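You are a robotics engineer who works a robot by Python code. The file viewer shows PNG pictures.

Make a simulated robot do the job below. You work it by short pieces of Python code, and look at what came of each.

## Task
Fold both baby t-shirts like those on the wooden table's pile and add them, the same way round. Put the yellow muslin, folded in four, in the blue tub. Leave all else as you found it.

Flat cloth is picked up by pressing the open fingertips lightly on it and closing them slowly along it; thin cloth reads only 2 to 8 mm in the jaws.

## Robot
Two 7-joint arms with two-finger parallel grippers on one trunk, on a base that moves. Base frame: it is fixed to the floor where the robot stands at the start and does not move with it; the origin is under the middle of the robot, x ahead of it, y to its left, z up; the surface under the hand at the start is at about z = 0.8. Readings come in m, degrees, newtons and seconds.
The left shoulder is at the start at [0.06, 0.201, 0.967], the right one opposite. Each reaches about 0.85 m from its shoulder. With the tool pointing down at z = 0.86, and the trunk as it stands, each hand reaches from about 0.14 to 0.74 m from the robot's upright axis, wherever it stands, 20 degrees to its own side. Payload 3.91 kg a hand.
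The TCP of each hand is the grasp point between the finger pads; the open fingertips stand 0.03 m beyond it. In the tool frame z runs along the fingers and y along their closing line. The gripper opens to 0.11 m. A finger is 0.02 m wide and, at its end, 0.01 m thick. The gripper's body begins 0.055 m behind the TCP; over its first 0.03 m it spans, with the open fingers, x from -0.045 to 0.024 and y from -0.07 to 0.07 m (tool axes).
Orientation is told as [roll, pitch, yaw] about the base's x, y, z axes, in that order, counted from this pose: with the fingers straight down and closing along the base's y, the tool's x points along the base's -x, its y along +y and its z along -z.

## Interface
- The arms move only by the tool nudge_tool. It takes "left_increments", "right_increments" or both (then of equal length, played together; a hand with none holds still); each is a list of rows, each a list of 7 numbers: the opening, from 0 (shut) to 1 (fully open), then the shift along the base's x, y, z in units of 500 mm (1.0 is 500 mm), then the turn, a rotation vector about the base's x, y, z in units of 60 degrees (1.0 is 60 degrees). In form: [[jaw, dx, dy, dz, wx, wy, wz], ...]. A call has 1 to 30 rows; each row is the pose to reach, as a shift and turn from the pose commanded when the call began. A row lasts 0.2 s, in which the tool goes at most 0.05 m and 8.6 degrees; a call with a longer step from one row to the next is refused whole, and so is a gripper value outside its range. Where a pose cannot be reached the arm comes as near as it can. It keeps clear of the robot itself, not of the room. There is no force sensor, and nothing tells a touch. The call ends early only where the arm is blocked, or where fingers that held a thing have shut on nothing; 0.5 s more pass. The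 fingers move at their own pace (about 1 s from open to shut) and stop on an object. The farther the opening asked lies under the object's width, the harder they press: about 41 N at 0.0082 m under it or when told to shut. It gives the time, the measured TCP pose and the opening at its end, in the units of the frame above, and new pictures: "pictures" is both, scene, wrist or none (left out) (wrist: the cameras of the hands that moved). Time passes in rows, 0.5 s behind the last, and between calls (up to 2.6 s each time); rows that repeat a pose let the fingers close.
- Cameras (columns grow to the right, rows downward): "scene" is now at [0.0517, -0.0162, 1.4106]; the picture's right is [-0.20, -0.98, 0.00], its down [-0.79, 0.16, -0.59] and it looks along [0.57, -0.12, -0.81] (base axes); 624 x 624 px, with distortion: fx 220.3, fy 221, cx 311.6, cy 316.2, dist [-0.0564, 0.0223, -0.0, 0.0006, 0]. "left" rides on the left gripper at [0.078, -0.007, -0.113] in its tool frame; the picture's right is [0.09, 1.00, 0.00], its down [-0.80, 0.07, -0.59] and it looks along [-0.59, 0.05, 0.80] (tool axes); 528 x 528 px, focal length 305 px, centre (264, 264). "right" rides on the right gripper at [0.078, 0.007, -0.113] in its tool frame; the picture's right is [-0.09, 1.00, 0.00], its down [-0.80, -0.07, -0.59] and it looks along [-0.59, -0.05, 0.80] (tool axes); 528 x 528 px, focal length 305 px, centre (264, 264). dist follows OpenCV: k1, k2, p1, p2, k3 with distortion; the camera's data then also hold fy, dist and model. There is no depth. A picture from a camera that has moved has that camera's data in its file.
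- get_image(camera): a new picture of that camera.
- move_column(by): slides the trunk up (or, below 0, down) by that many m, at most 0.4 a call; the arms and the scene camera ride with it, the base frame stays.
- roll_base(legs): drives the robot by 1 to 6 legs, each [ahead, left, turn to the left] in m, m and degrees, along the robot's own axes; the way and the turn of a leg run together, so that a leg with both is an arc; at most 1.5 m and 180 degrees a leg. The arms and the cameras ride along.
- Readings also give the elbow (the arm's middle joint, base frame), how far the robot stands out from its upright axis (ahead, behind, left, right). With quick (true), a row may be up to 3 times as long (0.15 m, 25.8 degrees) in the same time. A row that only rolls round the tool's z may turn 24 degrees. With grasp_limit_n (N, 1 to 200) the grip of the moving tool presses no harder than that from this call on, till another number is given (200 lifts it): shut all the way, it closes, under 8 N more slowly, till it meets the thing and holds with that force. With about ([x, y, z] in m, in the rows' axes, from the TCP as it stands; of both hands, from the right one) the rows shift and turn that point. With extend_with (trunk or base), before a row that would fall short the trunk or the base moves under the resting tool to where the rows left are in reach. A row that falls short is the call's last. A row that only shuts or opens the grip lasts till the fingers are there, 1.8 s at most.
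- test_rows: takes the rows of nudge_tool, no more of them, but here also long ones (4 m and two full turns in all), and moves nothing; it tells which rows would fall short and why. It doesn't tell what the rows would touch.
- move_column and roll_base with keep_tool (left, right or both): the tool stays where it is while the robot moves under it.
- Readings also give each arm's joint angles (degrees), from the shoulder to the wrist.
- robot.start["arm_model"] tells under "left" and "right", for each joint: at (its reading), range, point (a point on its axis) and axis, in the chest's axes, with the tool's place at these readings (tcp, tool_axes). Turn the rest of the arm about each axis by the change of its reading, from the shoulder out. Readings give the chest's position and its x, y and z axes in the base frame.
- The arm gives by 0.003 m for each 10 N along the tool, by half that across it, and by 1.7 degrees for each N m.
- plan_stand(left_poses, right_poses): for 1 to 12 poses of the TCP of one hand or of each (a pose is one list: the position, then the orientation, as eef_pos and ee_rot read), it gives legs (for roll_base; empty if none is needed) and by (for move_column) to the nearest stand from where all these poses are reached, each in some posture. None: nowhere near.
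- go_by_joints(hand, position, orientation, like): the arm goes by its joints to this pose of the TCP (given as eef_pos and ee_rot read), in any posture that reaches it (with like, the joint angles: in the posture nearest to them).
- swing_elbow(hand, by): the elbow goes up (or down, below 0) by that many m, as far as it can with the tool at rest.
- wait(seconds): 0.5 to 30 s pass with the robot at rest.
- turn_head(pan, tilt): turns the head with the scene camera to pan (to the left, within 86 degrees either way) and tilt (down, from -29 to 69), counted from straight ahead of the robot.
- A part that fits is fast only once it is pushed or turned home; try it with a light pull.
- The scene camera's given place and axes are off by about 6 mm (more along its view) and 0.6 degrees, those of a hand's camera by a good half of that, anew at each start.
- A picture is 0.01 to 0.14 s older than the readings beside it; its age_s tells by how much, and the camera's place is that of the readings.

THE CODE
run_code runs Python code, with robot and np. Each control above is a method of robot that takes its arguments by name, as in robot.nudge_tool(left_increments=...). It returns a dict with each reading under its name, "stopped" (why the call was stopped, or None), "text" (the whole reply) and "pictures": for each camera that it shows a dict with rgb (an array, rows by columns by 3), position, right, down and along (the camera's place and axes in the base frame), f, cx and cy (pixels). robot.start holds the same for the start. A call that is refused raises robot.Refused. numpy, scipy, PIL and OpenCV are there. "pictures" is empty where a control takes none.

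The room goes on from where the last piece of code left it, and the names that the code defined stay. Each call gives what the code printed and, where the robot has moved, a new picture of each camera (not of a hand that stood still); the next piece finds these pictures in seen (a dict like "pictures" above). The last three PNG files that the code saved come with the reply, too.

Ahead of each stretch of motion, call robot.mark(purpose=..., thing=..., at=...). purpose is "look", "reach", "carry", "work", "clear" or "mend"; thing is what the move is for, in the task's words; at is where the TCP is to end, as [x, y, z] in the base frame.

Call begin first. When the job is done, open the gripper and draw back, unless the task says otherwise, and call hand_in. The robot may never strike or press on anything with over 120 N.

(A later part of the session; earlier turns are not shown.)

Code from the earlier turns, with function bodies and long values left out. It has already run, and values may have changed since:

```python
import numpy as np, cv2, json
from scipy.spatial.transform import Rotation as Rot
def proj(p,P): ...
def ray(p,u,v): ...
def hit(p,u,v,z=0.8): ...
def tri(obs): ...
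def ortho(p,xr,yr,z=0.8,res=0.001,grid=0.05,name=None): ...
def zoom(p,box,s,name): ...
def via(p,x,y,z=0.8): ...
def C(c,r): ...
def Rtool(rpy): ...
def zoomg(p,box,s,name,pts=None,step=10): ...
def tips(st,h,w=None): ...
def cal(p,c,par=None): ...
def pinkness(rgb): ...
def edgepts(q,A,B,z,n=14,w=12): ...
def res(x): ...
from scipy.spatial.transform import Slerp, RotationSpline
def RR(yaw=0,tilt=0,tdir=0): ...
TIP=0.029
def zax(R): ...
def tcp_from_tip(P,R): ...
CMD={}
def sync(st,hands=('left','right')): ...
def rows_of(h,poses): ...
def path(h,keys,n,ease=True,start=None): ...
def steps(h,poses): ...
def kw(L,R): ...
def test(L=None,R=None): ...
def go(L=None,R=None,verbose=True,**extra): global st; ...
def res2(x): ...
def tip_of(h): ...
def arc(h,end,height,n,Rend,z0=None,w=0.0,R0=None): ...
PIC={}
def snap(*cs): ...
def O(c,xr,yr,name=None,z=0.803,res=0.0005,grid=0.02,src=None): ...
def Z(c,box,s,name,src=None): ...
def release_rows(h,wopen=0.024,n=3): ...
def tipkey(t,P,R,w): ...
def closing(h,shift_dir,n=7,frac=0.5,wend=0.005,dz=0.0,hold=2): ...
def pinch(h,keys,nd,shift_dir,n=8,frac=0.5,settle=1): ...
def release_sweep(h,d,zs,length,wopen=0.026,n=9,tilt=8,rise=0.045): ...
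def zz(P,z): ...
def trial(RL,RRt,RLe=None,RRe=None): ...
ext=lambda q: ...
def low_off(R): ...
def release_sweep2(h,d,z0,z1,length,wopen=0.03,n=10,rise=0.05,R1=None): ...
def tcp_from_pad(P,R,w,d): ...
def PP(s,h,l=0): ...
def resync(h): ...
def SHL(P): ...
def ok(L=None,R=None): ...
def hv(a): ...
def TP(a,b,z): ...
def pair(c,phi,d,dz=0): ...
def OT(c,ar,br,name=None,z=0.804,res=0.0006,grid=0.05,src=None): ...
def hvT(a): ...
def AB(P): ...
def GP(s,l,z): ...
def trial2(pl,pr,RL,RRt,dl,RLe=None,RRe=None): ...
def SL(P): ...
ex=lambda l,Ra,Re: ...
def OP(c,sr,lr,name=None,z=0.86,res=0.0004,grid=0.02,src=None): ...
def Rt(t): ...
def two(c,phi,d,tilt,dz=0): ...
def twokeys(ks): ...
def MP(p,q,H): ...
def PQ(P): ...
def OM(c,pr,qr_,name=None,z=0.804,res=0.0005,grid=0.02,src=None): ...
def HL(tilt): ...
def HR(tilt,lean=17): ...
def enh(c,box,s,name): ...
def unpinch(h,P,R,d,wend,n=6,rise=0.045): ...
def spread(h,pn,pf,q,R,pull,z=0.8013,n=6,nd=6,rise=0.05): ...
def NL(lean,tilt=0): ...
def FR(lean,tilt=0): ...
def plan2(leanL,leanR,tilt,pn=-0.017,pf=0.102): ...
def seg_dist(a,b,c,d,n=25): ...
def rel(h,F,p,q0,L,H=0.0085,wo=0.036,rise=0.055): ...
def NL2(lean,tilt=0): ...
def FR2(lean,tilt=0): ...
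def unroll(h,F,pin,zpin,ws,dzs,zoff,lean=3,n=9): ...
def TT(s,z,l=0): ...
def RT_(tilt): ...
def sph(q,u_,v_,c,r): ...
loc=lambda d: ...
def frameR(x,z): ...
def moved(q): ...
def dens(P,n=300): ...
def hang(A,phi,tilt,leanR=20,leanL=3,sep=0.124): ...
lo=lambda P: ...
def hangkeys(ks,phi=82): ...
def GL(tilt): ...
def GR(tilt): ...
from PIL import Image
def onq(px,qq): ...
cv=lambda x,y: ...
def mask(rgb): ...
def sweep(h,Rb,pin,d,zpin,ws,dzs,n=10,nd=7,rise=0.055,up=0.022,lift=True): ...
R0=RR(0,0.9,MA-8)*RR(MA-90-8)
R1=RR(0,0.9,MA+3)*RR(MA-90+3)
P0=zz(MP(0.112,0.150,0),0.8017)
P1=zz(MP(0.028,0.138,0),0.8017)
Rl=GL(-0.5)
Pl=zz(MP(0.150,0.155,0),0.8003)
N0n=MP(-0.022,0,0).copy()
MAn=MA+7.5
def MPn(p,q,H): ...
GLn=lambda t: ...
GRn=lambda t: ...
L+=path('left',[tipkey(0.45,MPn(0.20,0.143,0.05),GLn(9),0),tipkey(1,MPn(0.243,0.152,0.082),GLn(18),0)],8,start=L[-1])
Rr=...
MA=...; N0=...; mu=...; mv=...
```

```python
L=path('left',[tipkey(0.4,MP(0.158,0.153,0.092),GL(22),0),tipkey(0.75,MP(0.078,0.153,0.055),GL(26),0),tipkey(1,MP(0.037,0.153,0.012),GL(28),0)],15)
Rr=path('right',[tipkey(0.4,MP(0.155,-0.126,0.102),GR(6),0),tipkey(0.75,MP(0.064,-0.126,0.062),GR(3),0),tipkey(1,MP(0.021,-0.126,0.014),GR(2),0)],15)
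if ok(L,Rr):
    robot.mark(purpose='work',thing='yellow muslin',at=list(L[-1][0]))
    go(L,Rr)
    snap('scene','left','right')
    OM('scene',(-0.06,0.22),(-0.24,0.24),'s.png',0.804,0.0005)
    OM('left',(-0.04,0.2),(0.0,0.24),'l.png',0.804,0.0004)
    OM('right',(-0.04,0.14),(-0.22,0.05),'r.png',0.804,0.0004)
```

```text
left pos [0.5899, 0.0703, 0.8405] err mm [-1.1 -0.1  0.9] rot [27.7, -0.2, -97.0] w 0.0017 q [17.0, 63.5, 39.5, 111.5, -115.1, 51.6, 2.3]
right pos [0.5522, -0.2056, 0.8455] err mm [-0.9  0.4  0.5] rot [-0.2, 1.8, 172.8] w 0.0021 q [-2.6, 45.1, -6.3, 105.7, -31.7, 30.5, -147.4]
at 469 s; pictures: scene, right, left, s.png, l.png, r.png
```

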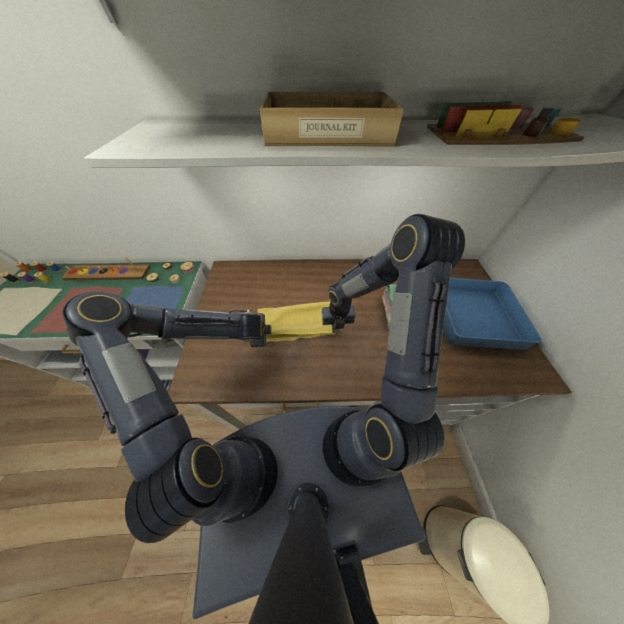

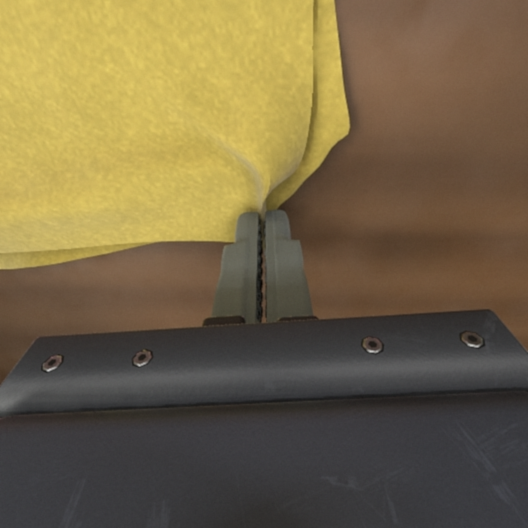

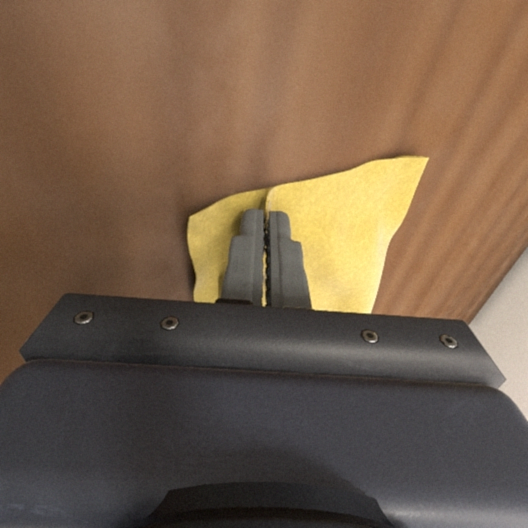

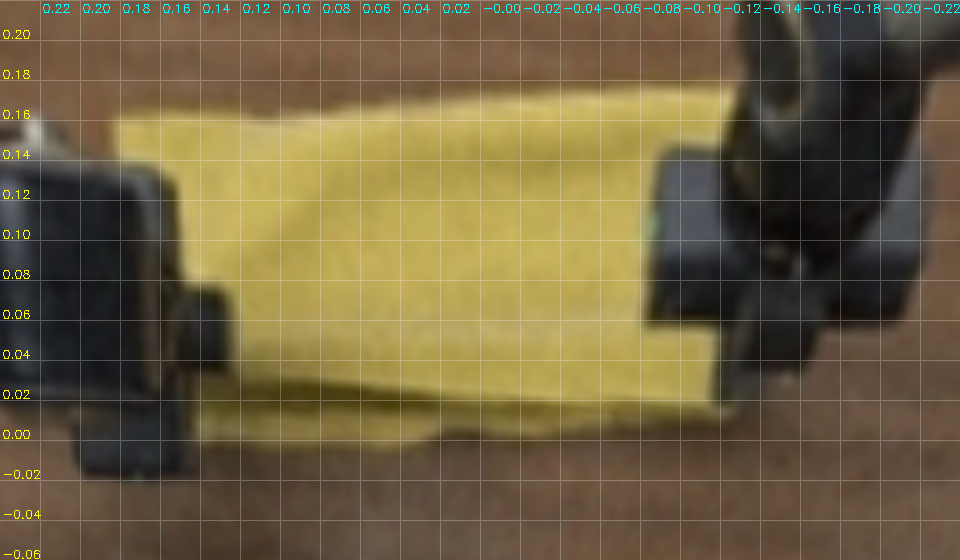

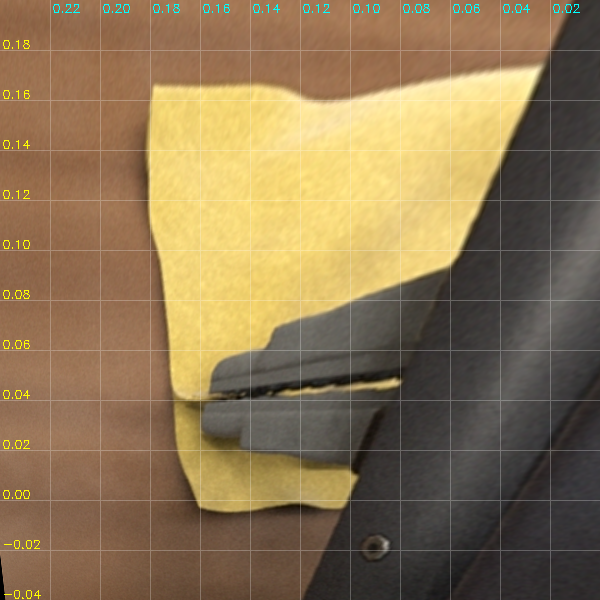

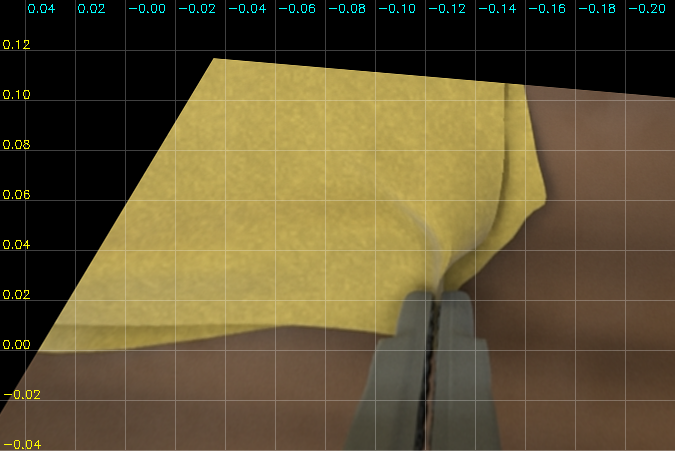

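```python
Rr=unpinch('right',zz(MP(0.021,-0.126,0),0.8030+low_off(GR(2))),GR(2),-mv,0.052,n=6,rise=0.03)
Rr+=path('right',[tipkey(1,MP(0.10,-0.150,0.06),GR(3),0.05)],5,start=Rr[-1])
Rl=GL(28); yl=Rl.apply([0,1,0.]); yl=yl if yl@mu>0 else -yl
L=path('left',[tipkey(1,MP(0.036,0.153,0.0095),Rl,0)],2); p0=np.array(L[-1][0])
L+=[(p0+yl*w_/2-mu*w_*0.5,Rl,w_) for w_ in (0.006,0.013,0.018,0.018)]
L+=path('left',[tipkey(0.4,MP(0.002,0.153,0.012),GL(20),0.018),tipkey(0.65,MP(-0.012,0.148,0.035),GL(12),0.018),tipkey(1,MP(0.02,0.112,0.06),GL(0),0.02)],14,start=L[-1])
print(len(L),len(Rr))
if ok(L,Rr):
    robot.mark(purpose='clear',thing='yellow muslin',at=list(L[-1][0]))
    go(L,Rr)
    snap('scene','left','right')
    OM('scene',(-0.06,0.22),(-0.24,0.24),'s.png',0.804,0.0005)
    OM('left',(-0.04,0.18),(0.02,0.22),'l.png',0.804,0.00022)
    OM('right',(-0.04,0.2),(-0.22,0.05),'r.png',0.804,0.0003)
```

```text
20 20
left pos [0.5814, 0.0299, 0.8912] err mm [-1.1 -0.2  0.2] rot [-0.1, -0.2, -97.0] w 0.0209 q [9.6, 65.1, 48.0, 90.1, -68.7, 70.2, -31.9]
right pos [0.6277, -0.2397, 0.8912] err mm [-0.3 -0.1  0.2] rot [-0.2, 2.7, 172.9] w 0.0517 q [2.7, 45.0, -1.6, 88.7, -27.1, 45.2, -158.2]
at 474 s; pictures: scene, right, left, s.png, l.png, r.png
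```

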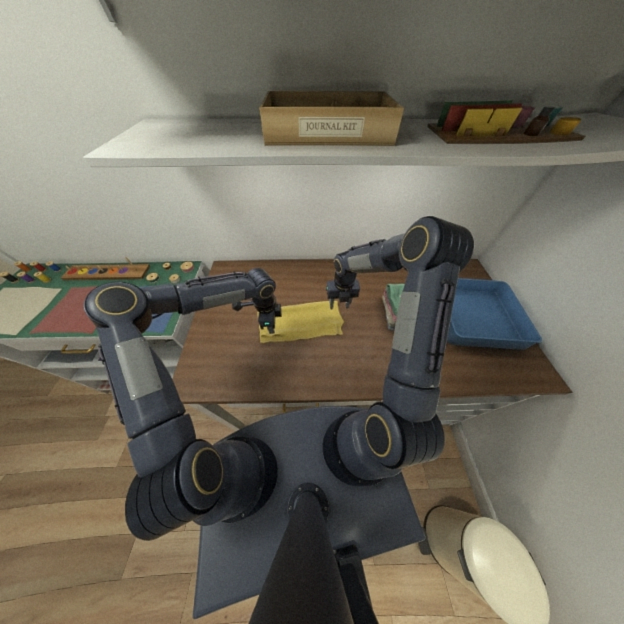

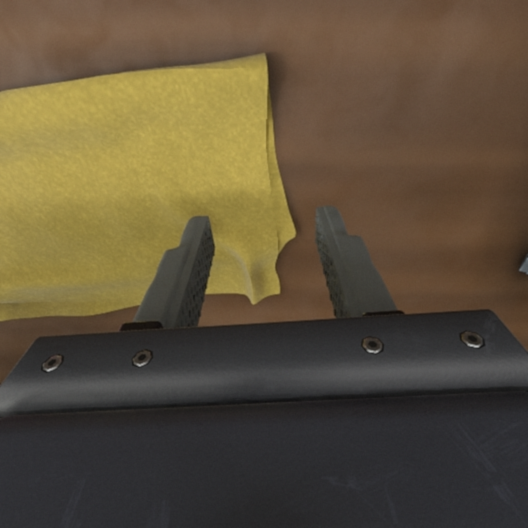

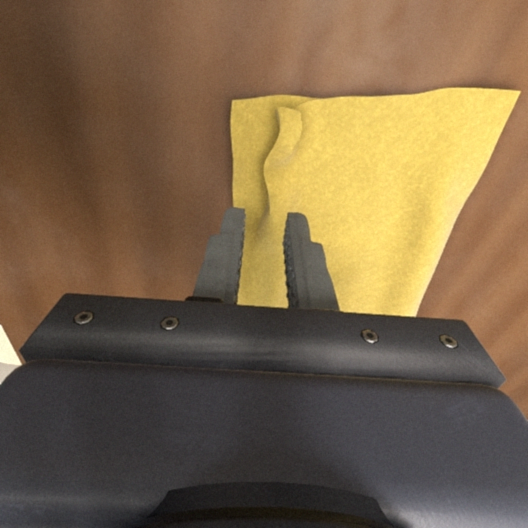

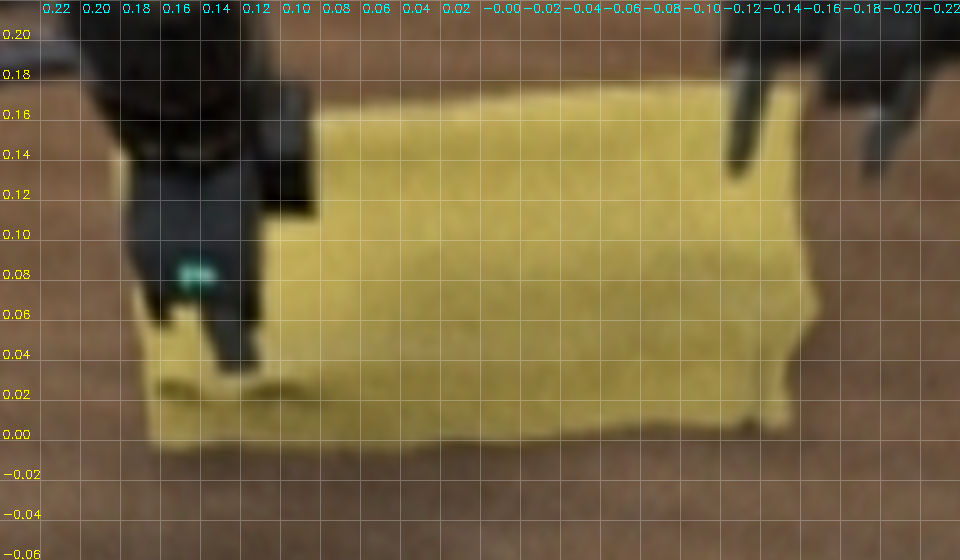

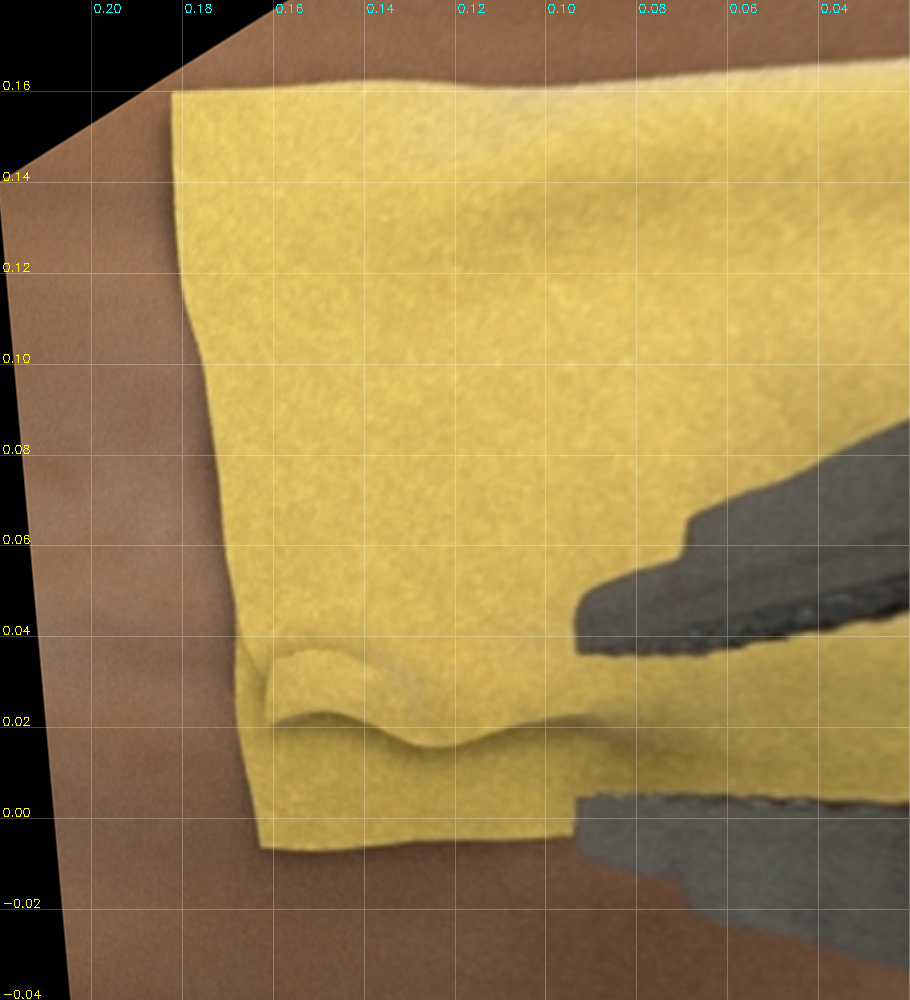

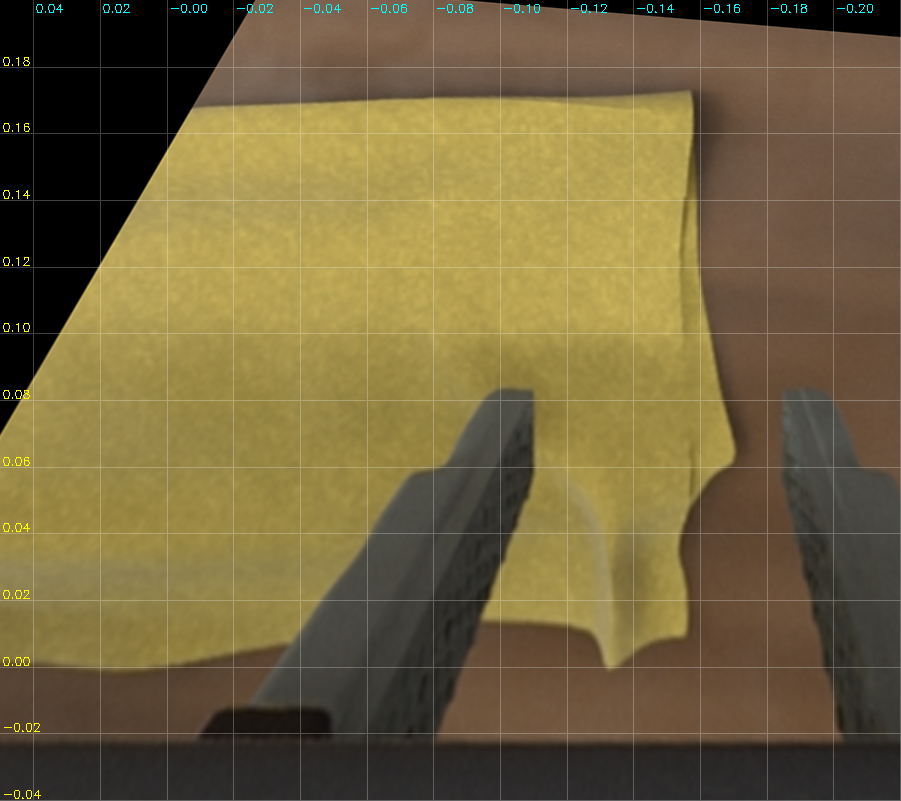

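```python
L=sweep('left',GL(0),MP(0.074,0.148,0),-mu,0.8021,[0.024,0.04,0.06,0.085],[0.0018,0.0026,0.0020,0.0010],n=8,nd=6,lift=False)
e=L[-1][0]+TIP*zax(L[-1][1])
L+=path('left',[tipkey(0.35,e+[0,0,0.025],GL(0),0.085),tipkey(1,MP(0.03,0.08,0.065),RR(MA-78),0.07)],6,start=L[-1])
if ok(L,None):
    robot.mark(purpose='work',thing='yellow muslin',at=list(L[-7][0]))
    go(L,None)
    snap('scene','left','right')
    OM('scene',(-0.06,0.22),(-0.24,0.24),'s.png',0.804,0.0005)
    OM('left',(-0.04,0.18),(0.02,0.22),'l.png',0.804,0.00022)
    OM('right',(-0.04,0.2),(-0.22,0.05),'r.png',0.804,0.0003)
```

```text
left pos [0.5874, -0.0031, 0.8963] err mm [-1.1 -0.2  0.3] rot [-0.2, 0.2, -85.1] w 0.0695 q [4.3, 67.4, 47.4, 85.2, -67.5, 71.9, -19.3]
at 480 s; pictures: scene, left, s.png, l.png, r.png
```

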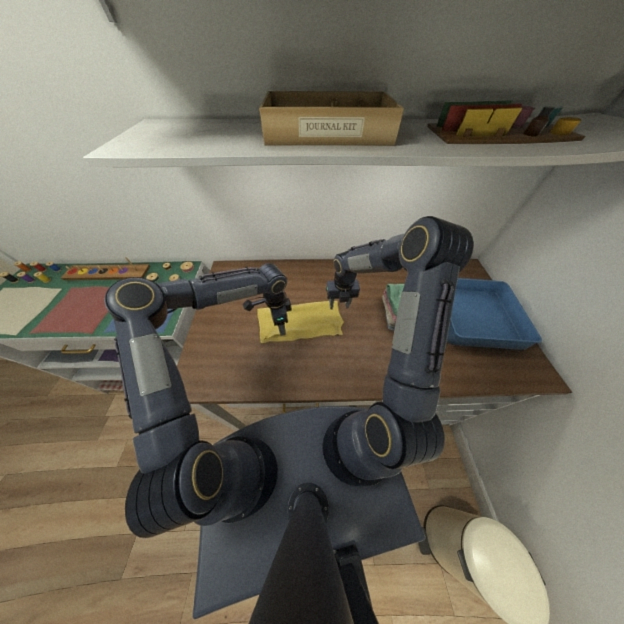

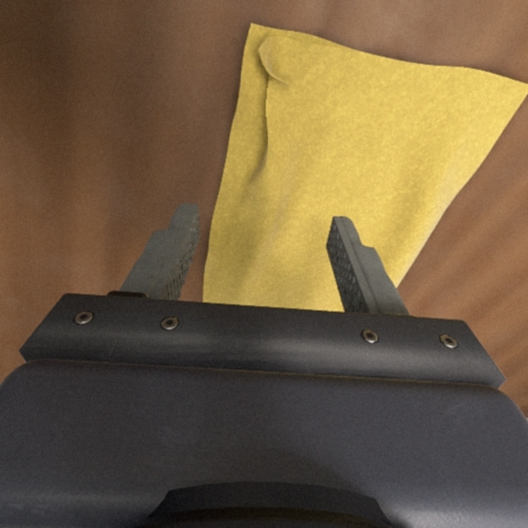

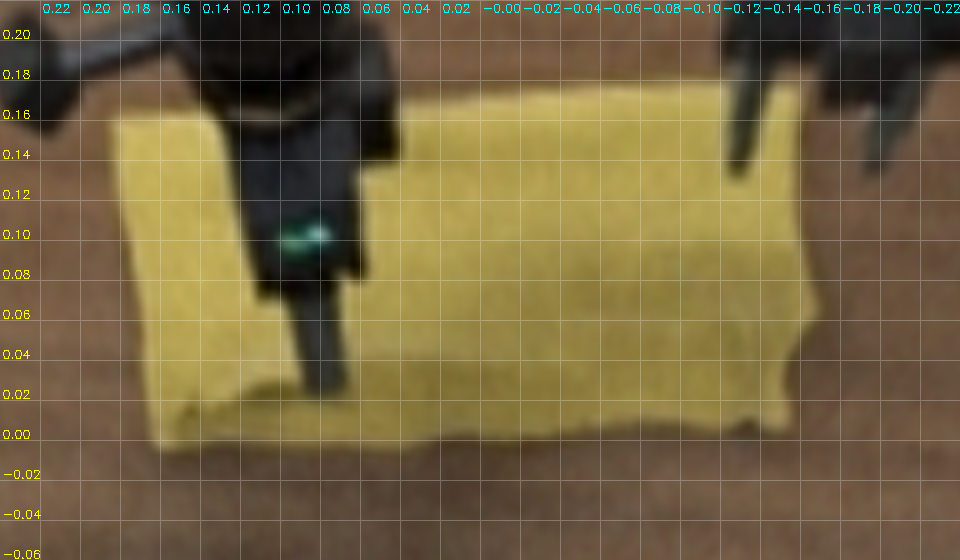

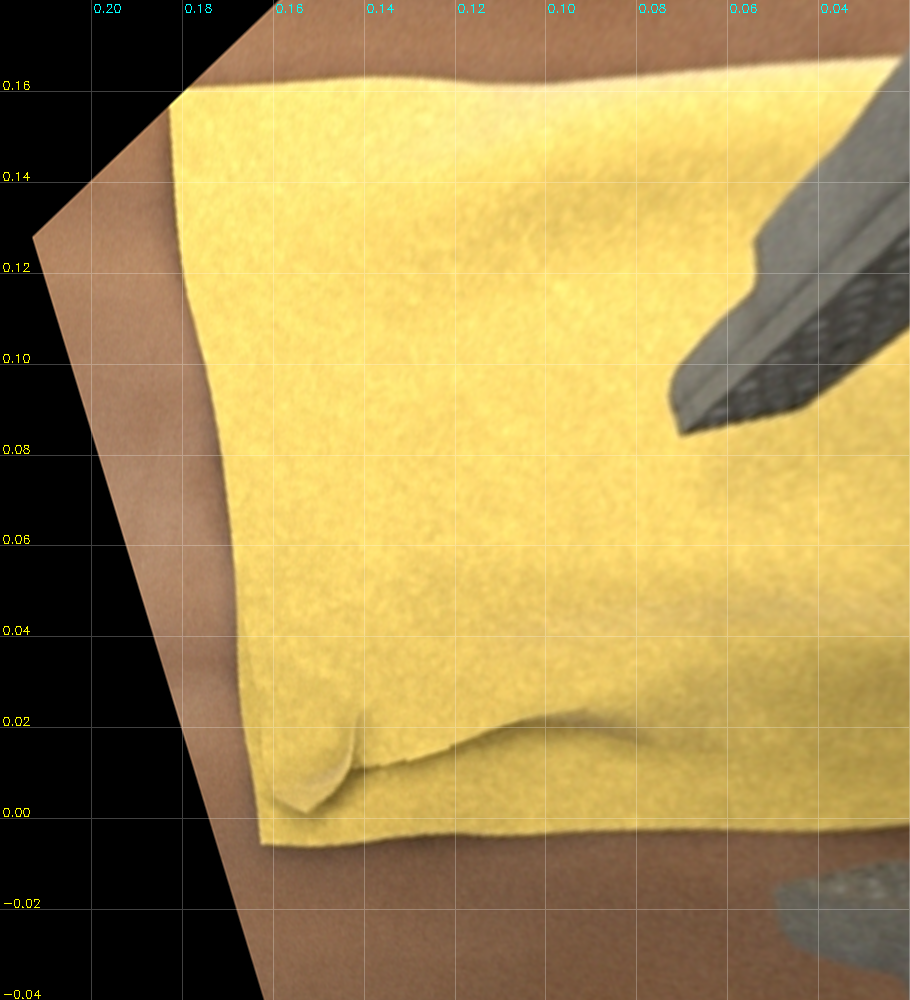

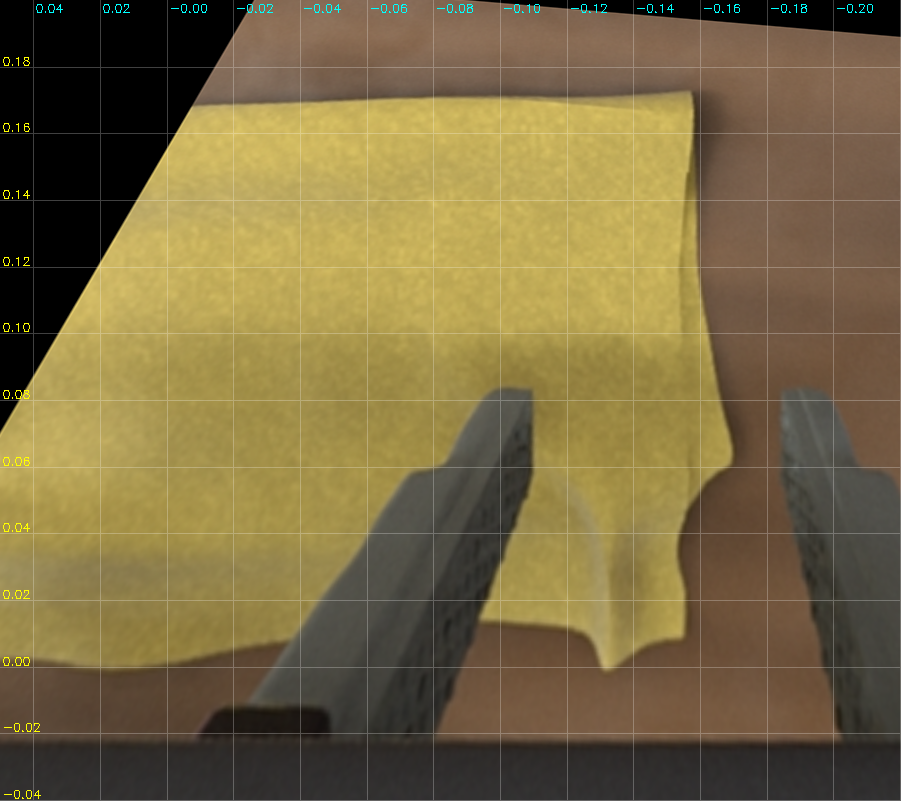

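```python
YW=3.3
NLf=lambda lean,t,yaw=YW: RR(0,t,MA+90+yaw)*RR(0,lean,MA+yaw)*RR(MA+yaw)
FRf=lambda lean,t,yaw=YW: RR(0,t,MA+90+yaw)*RR(0,lean,MA+180+yaw)*RR(MA+180+yaw)
Pl=MP(0.036,-0.141,0.03); Pr=MP(0.158,-0.145,0.03)
L=path('left',[tipkey(0.6,MP(0.03,-0.07,0.06),Slerp([0,1],Rot.concatenate([CMD['left']['R'],NLf(3,2.4)]))(0.65),0.055),tipkey(1,Pl,NLf(3,2.4),0.05)],13)
Rr=path('right',[tipkey(0.6,Pr+[0,0,0.012],FRf(3,2.6),0.044),tipkey(1,Pr,FRf(3,2.6),0.042)],13)
if ok(L,Rr):
    robot.mark(purpose='reach',thing='yellow muslin',at=list(L[-1][0]))
    go(L,Rr)
    snap('scene','left','right')
    OM('left',(-0.04,0.16),(-0.22,-0.02),'l.png',0.804,0.00025)
    OM('right',(0.02,0.22),(-0.22,-0.02),'r.png',0.804,0.00025)
```

```text
left pos [0.5645, -0.2247, 0.8613] err mm [-1.1 -0.7  0.4] rot [2.7, -3.2, -4.0] w 0.0505 q [-30.6, 87.0, 35.9, 50.5, -59.7, 73.3, 66.3]
right pos [0.6892, -0.2443, 0.8613] err mm [ 0.  -0.9  0.4] rot [-2.7, -3.0, 176.3] w 0.0416 q [7.3, 58.9, 3.1, 65.3, -23.6, 59.1, -168.7]
at 483 s; pictures: scene, right, left, l.png, r.png
```

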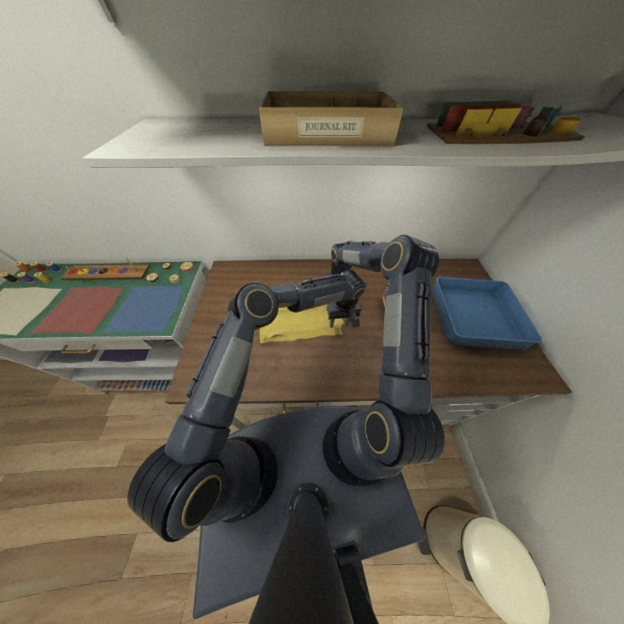

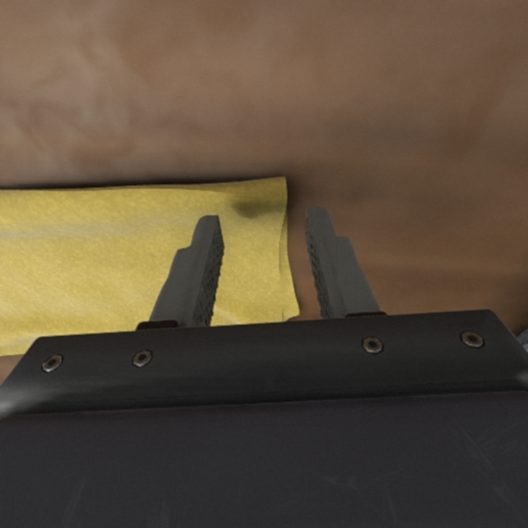

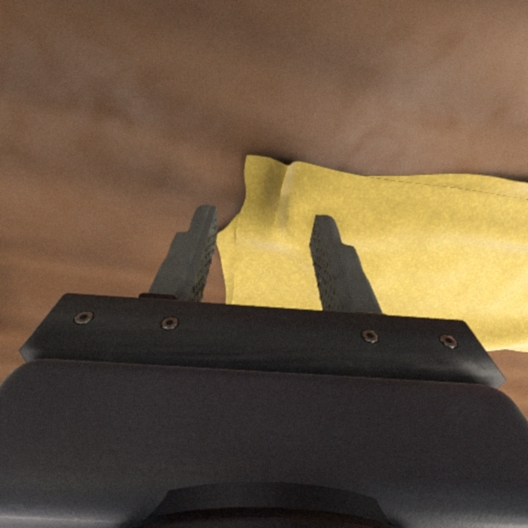

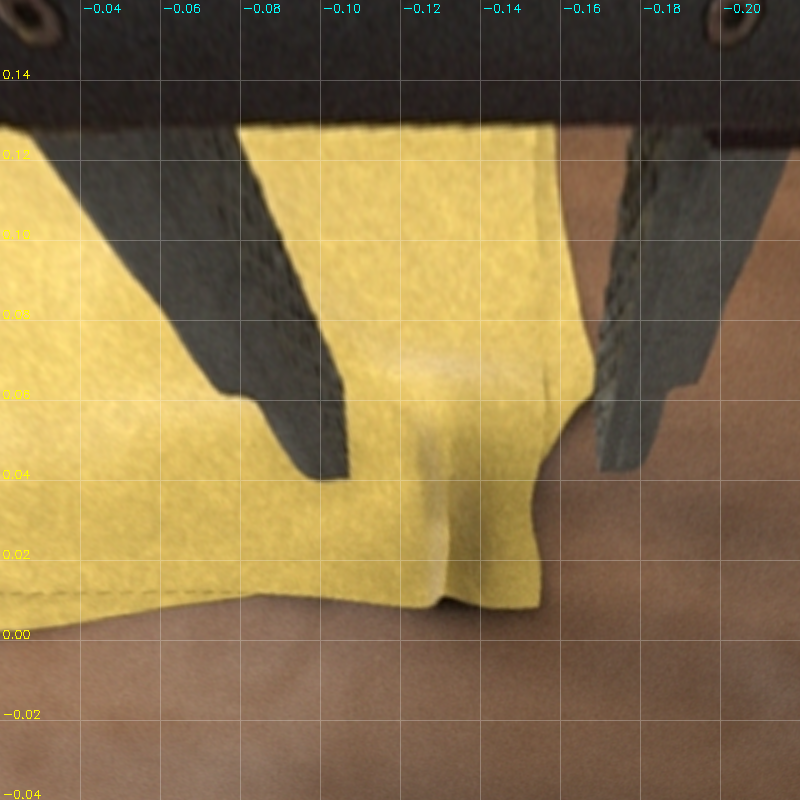

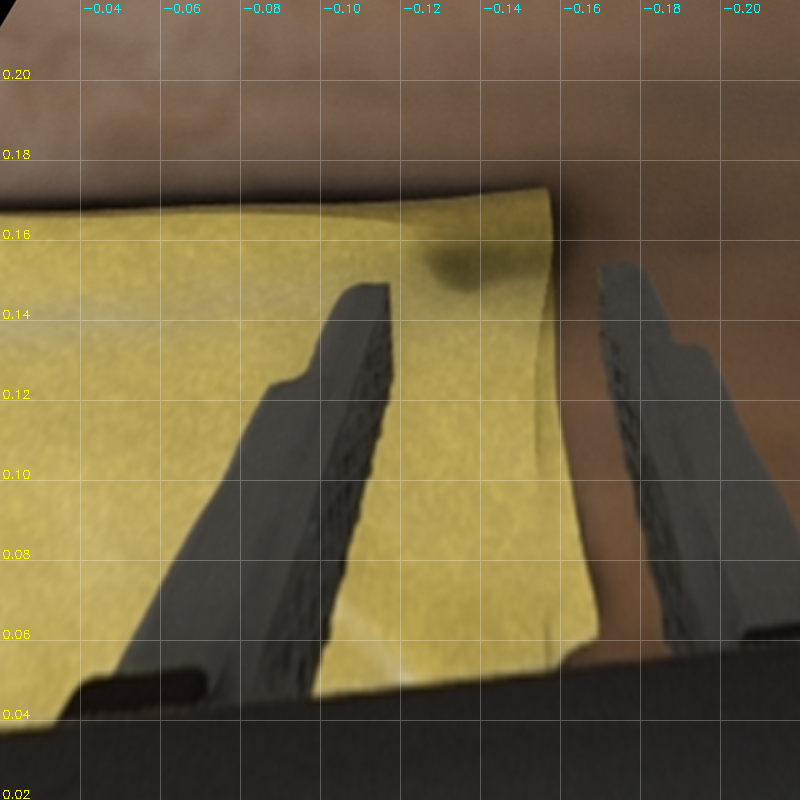

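```python
dv=hv(MA+90+YW)
Rl=NLf(3,2.4); Rg=FRf(3,2.6)
Pl=zz(MP(0.038,-0.140,0),0.8008+low_off(Rl)); Pr=zz(MP(0.157,-0.1445,0),0.8008+low_off(Rg))
L=pinch('left',[tipkey(1,Pl,Rl,0.048)],4,dv,n=7,frac=0.4); L+=[L[-1]]
Rr=pinch('right',[tipkey(1,Pr,Rg,0.042)],4,dv,n=7,frac=0.4); Rr+=[Rr[-1]]
tl=L[-1][0]+TIP*zax(Rl); tr=Rr[-1][0]+TIP*zax(Rg); print(PQ(tl),PQ(tr))
L+=path('left',[tipkey(1,tl+dv*0.028+[0,0,0.06],NLf(3,4),0)],5,start=L[-1])
Rr+=path('right',[tipkey(1,tr+dv*0.030+[0,0,0.062],FRf(3,4),0)],5,start=Rr[-1])
if ok(L,Rr):
    robot.mark(purpose='work',thing='yellow muslin',at=list(L[-1][0]))
    go(L,Rr)
    snap('scene','left','right')
    OM('scene',(-0.06,0.25),(-0.24,0.24),'s.png',0.804,0.0005)
    Z('left',(130,60,528,320),3,'l.png')
    Z('right',(0,60,400,320),3,'r.png')
```

```text
[ 0.037  -0.1228 -0.0007] [ 0.1561 -0.1297 -0.0007]
left pos [0.5697, -0.1794, 0.8912] err mm [-0.9 -0.4  1. ] rot [3.9, -3.0, -4.0] w 0.0025 q [-25.9, 79.4, 35.7, 60.2, -59.2, 73.8, 66.9]
right pos [0.6909, -0.1993, 0.8927] err mm [-0.2 -0.5  0.5] rot [-4.1, -3.0, 176.3] w 0.0021 q [4.6, 57.3, 7.5, 65.7, -25.2, 62.3, -163.4]
at 488 s; pictures: scene, right, left, s.png, l.png, r.png
```

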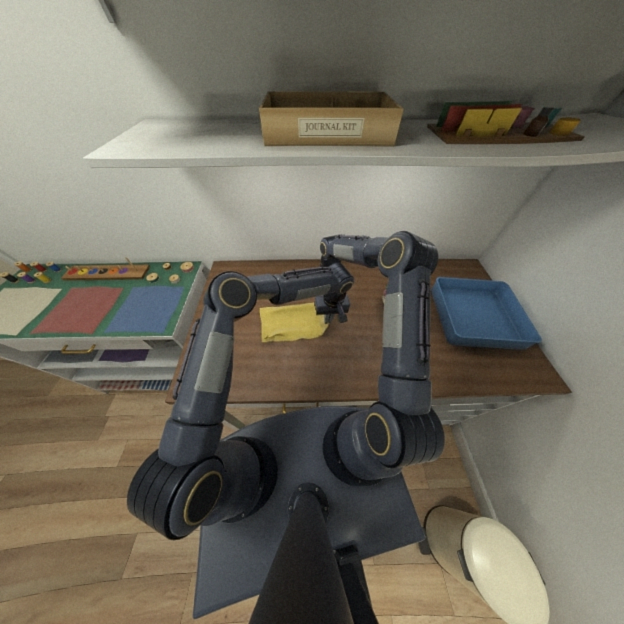

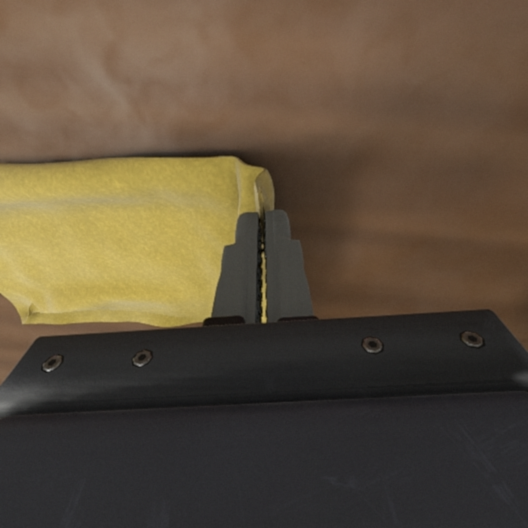

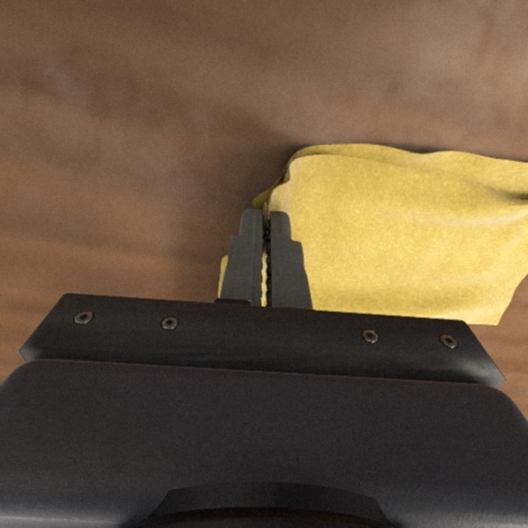

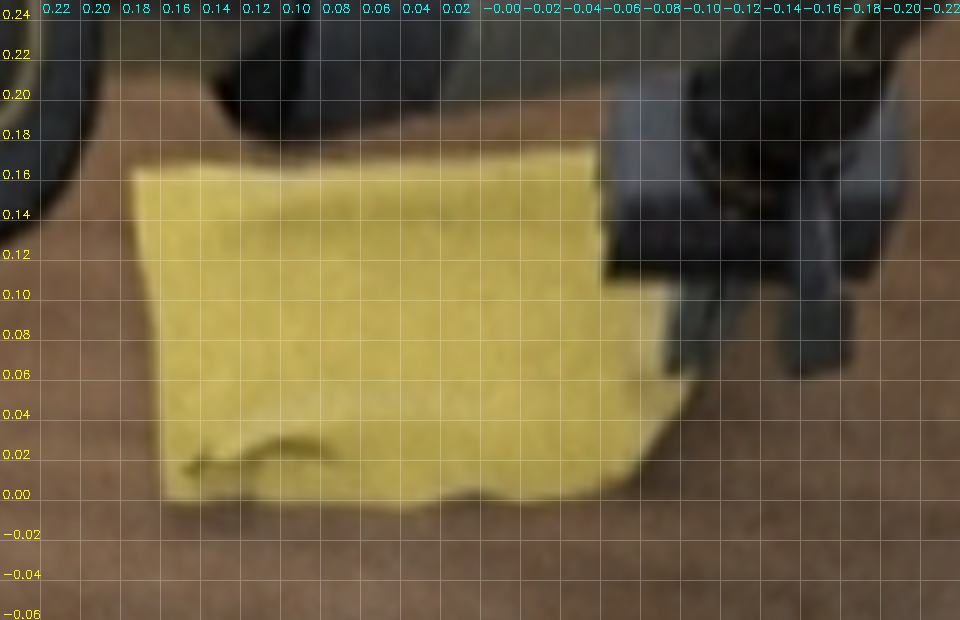

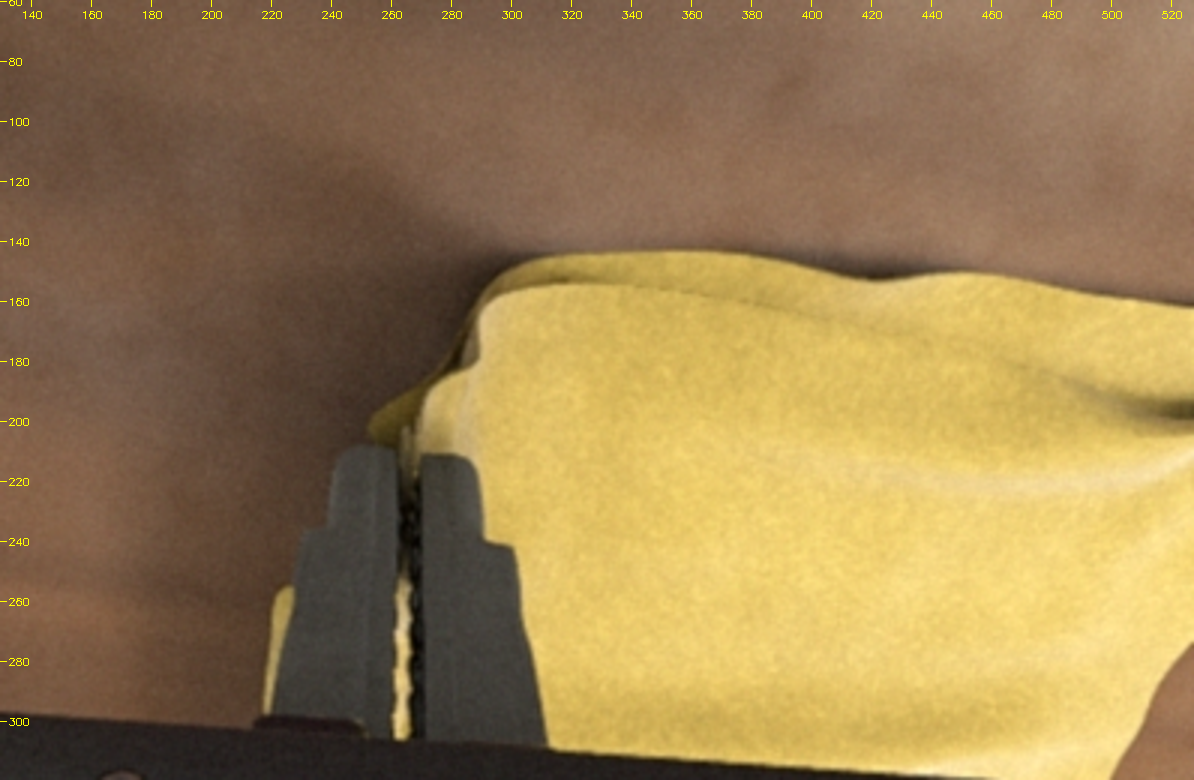

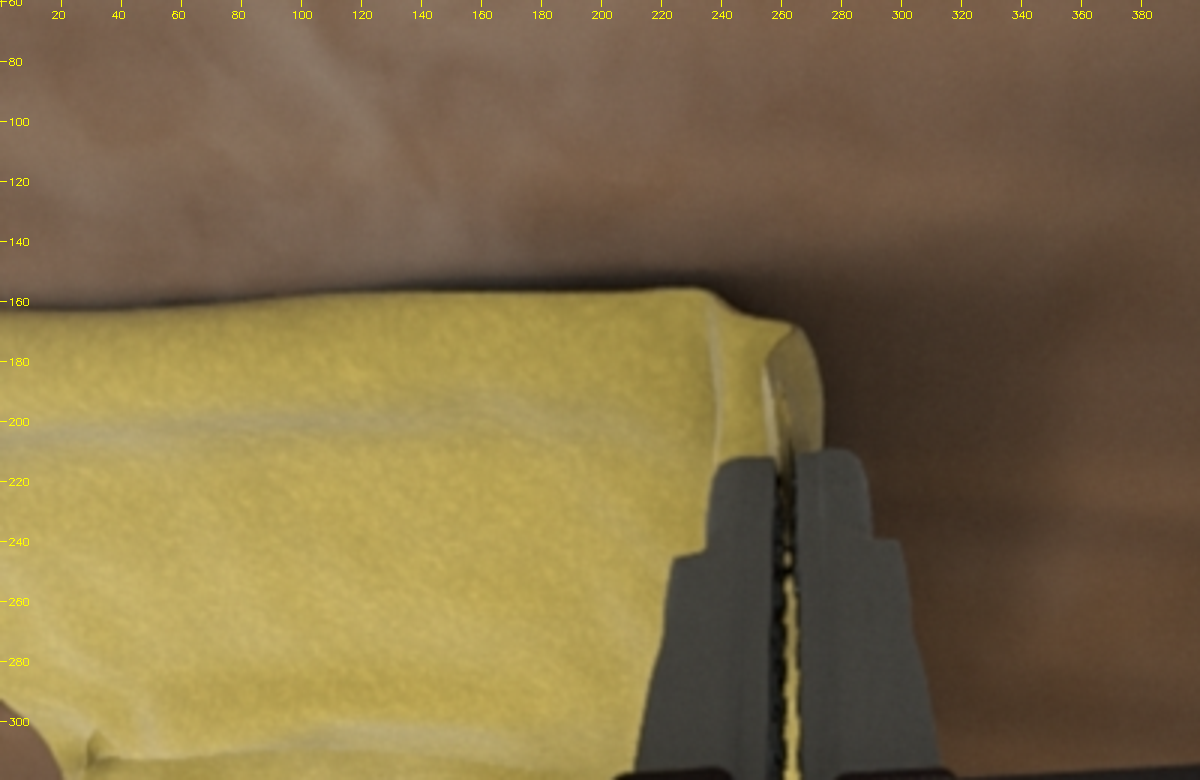

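```python
def MR(al,pe,H):  # mirror-line frame
    return MP(0.085,0.0,H)+al*hv(MA+YW)+pe*hv(MA+YW+90)
def ARp(P): d=np.array(P)-MP(0.085,0,0); return np.round([d@hv(MA+YW),d@hv(MA+YW+90),d[2]],4)
print(ARp(tip_of('left')),ARp(tip_of('right')))
aL,aR=ARp(tip_of('left'))[0],ARp(tip_of('right'))[0]
L=path('left',[tipkey(0.5,MR(aL,-0.03,0.097),NLf(3,0),0),tipkey(1,MR(aL,0.045,0.088),NLf(3,-4),0)],9)
Rr=path('right',[tipkey(0.5,MR(aR,-0.034,0.104),FRf(3,1),0),tipkey(1,MR(aR,0.05,0.096),FRf(3,-1),0)],9)
if ok(L,Rr):
    robot.mark(purpose='work',thing='yellow muslin',at=list(L[-1][0]))
    go(L,Rr)
    snap('scene','left','right')
    OM('scene',(-0.06,0.25),(-0.24,0.24),'s.png',0.804,0.0005)
    Z('left',(80,60,480,320),3,'l.png')
    Z('right',(50,60,450,320),3,'r.png')
```

```text
[-0.055  -0.0919  0.0593] [ 0.0636 -0.1036  0.0613]
left pos [0.5794, -0.0385, 0.9193] err mm [-0.5 -0.1  0.4] rot [-3.8, -3.0, -3.6] w 0.0025 q [-3.5, 61.5, 39.5, 86.7, -59.1, 62.6, 62.7]
right pos [0.7018, -0.0428, 0.9269] err mm [ 0.3  0.2 -0.1] rot [0.7, -3.2, 176.1] w 0.0021 q [-13.6, 66.2, 7.2, 52.6, -26.4, 72.9, -148.1]
at 492 s; pictures: scene, right, left, s.png, l.png, r.png
```

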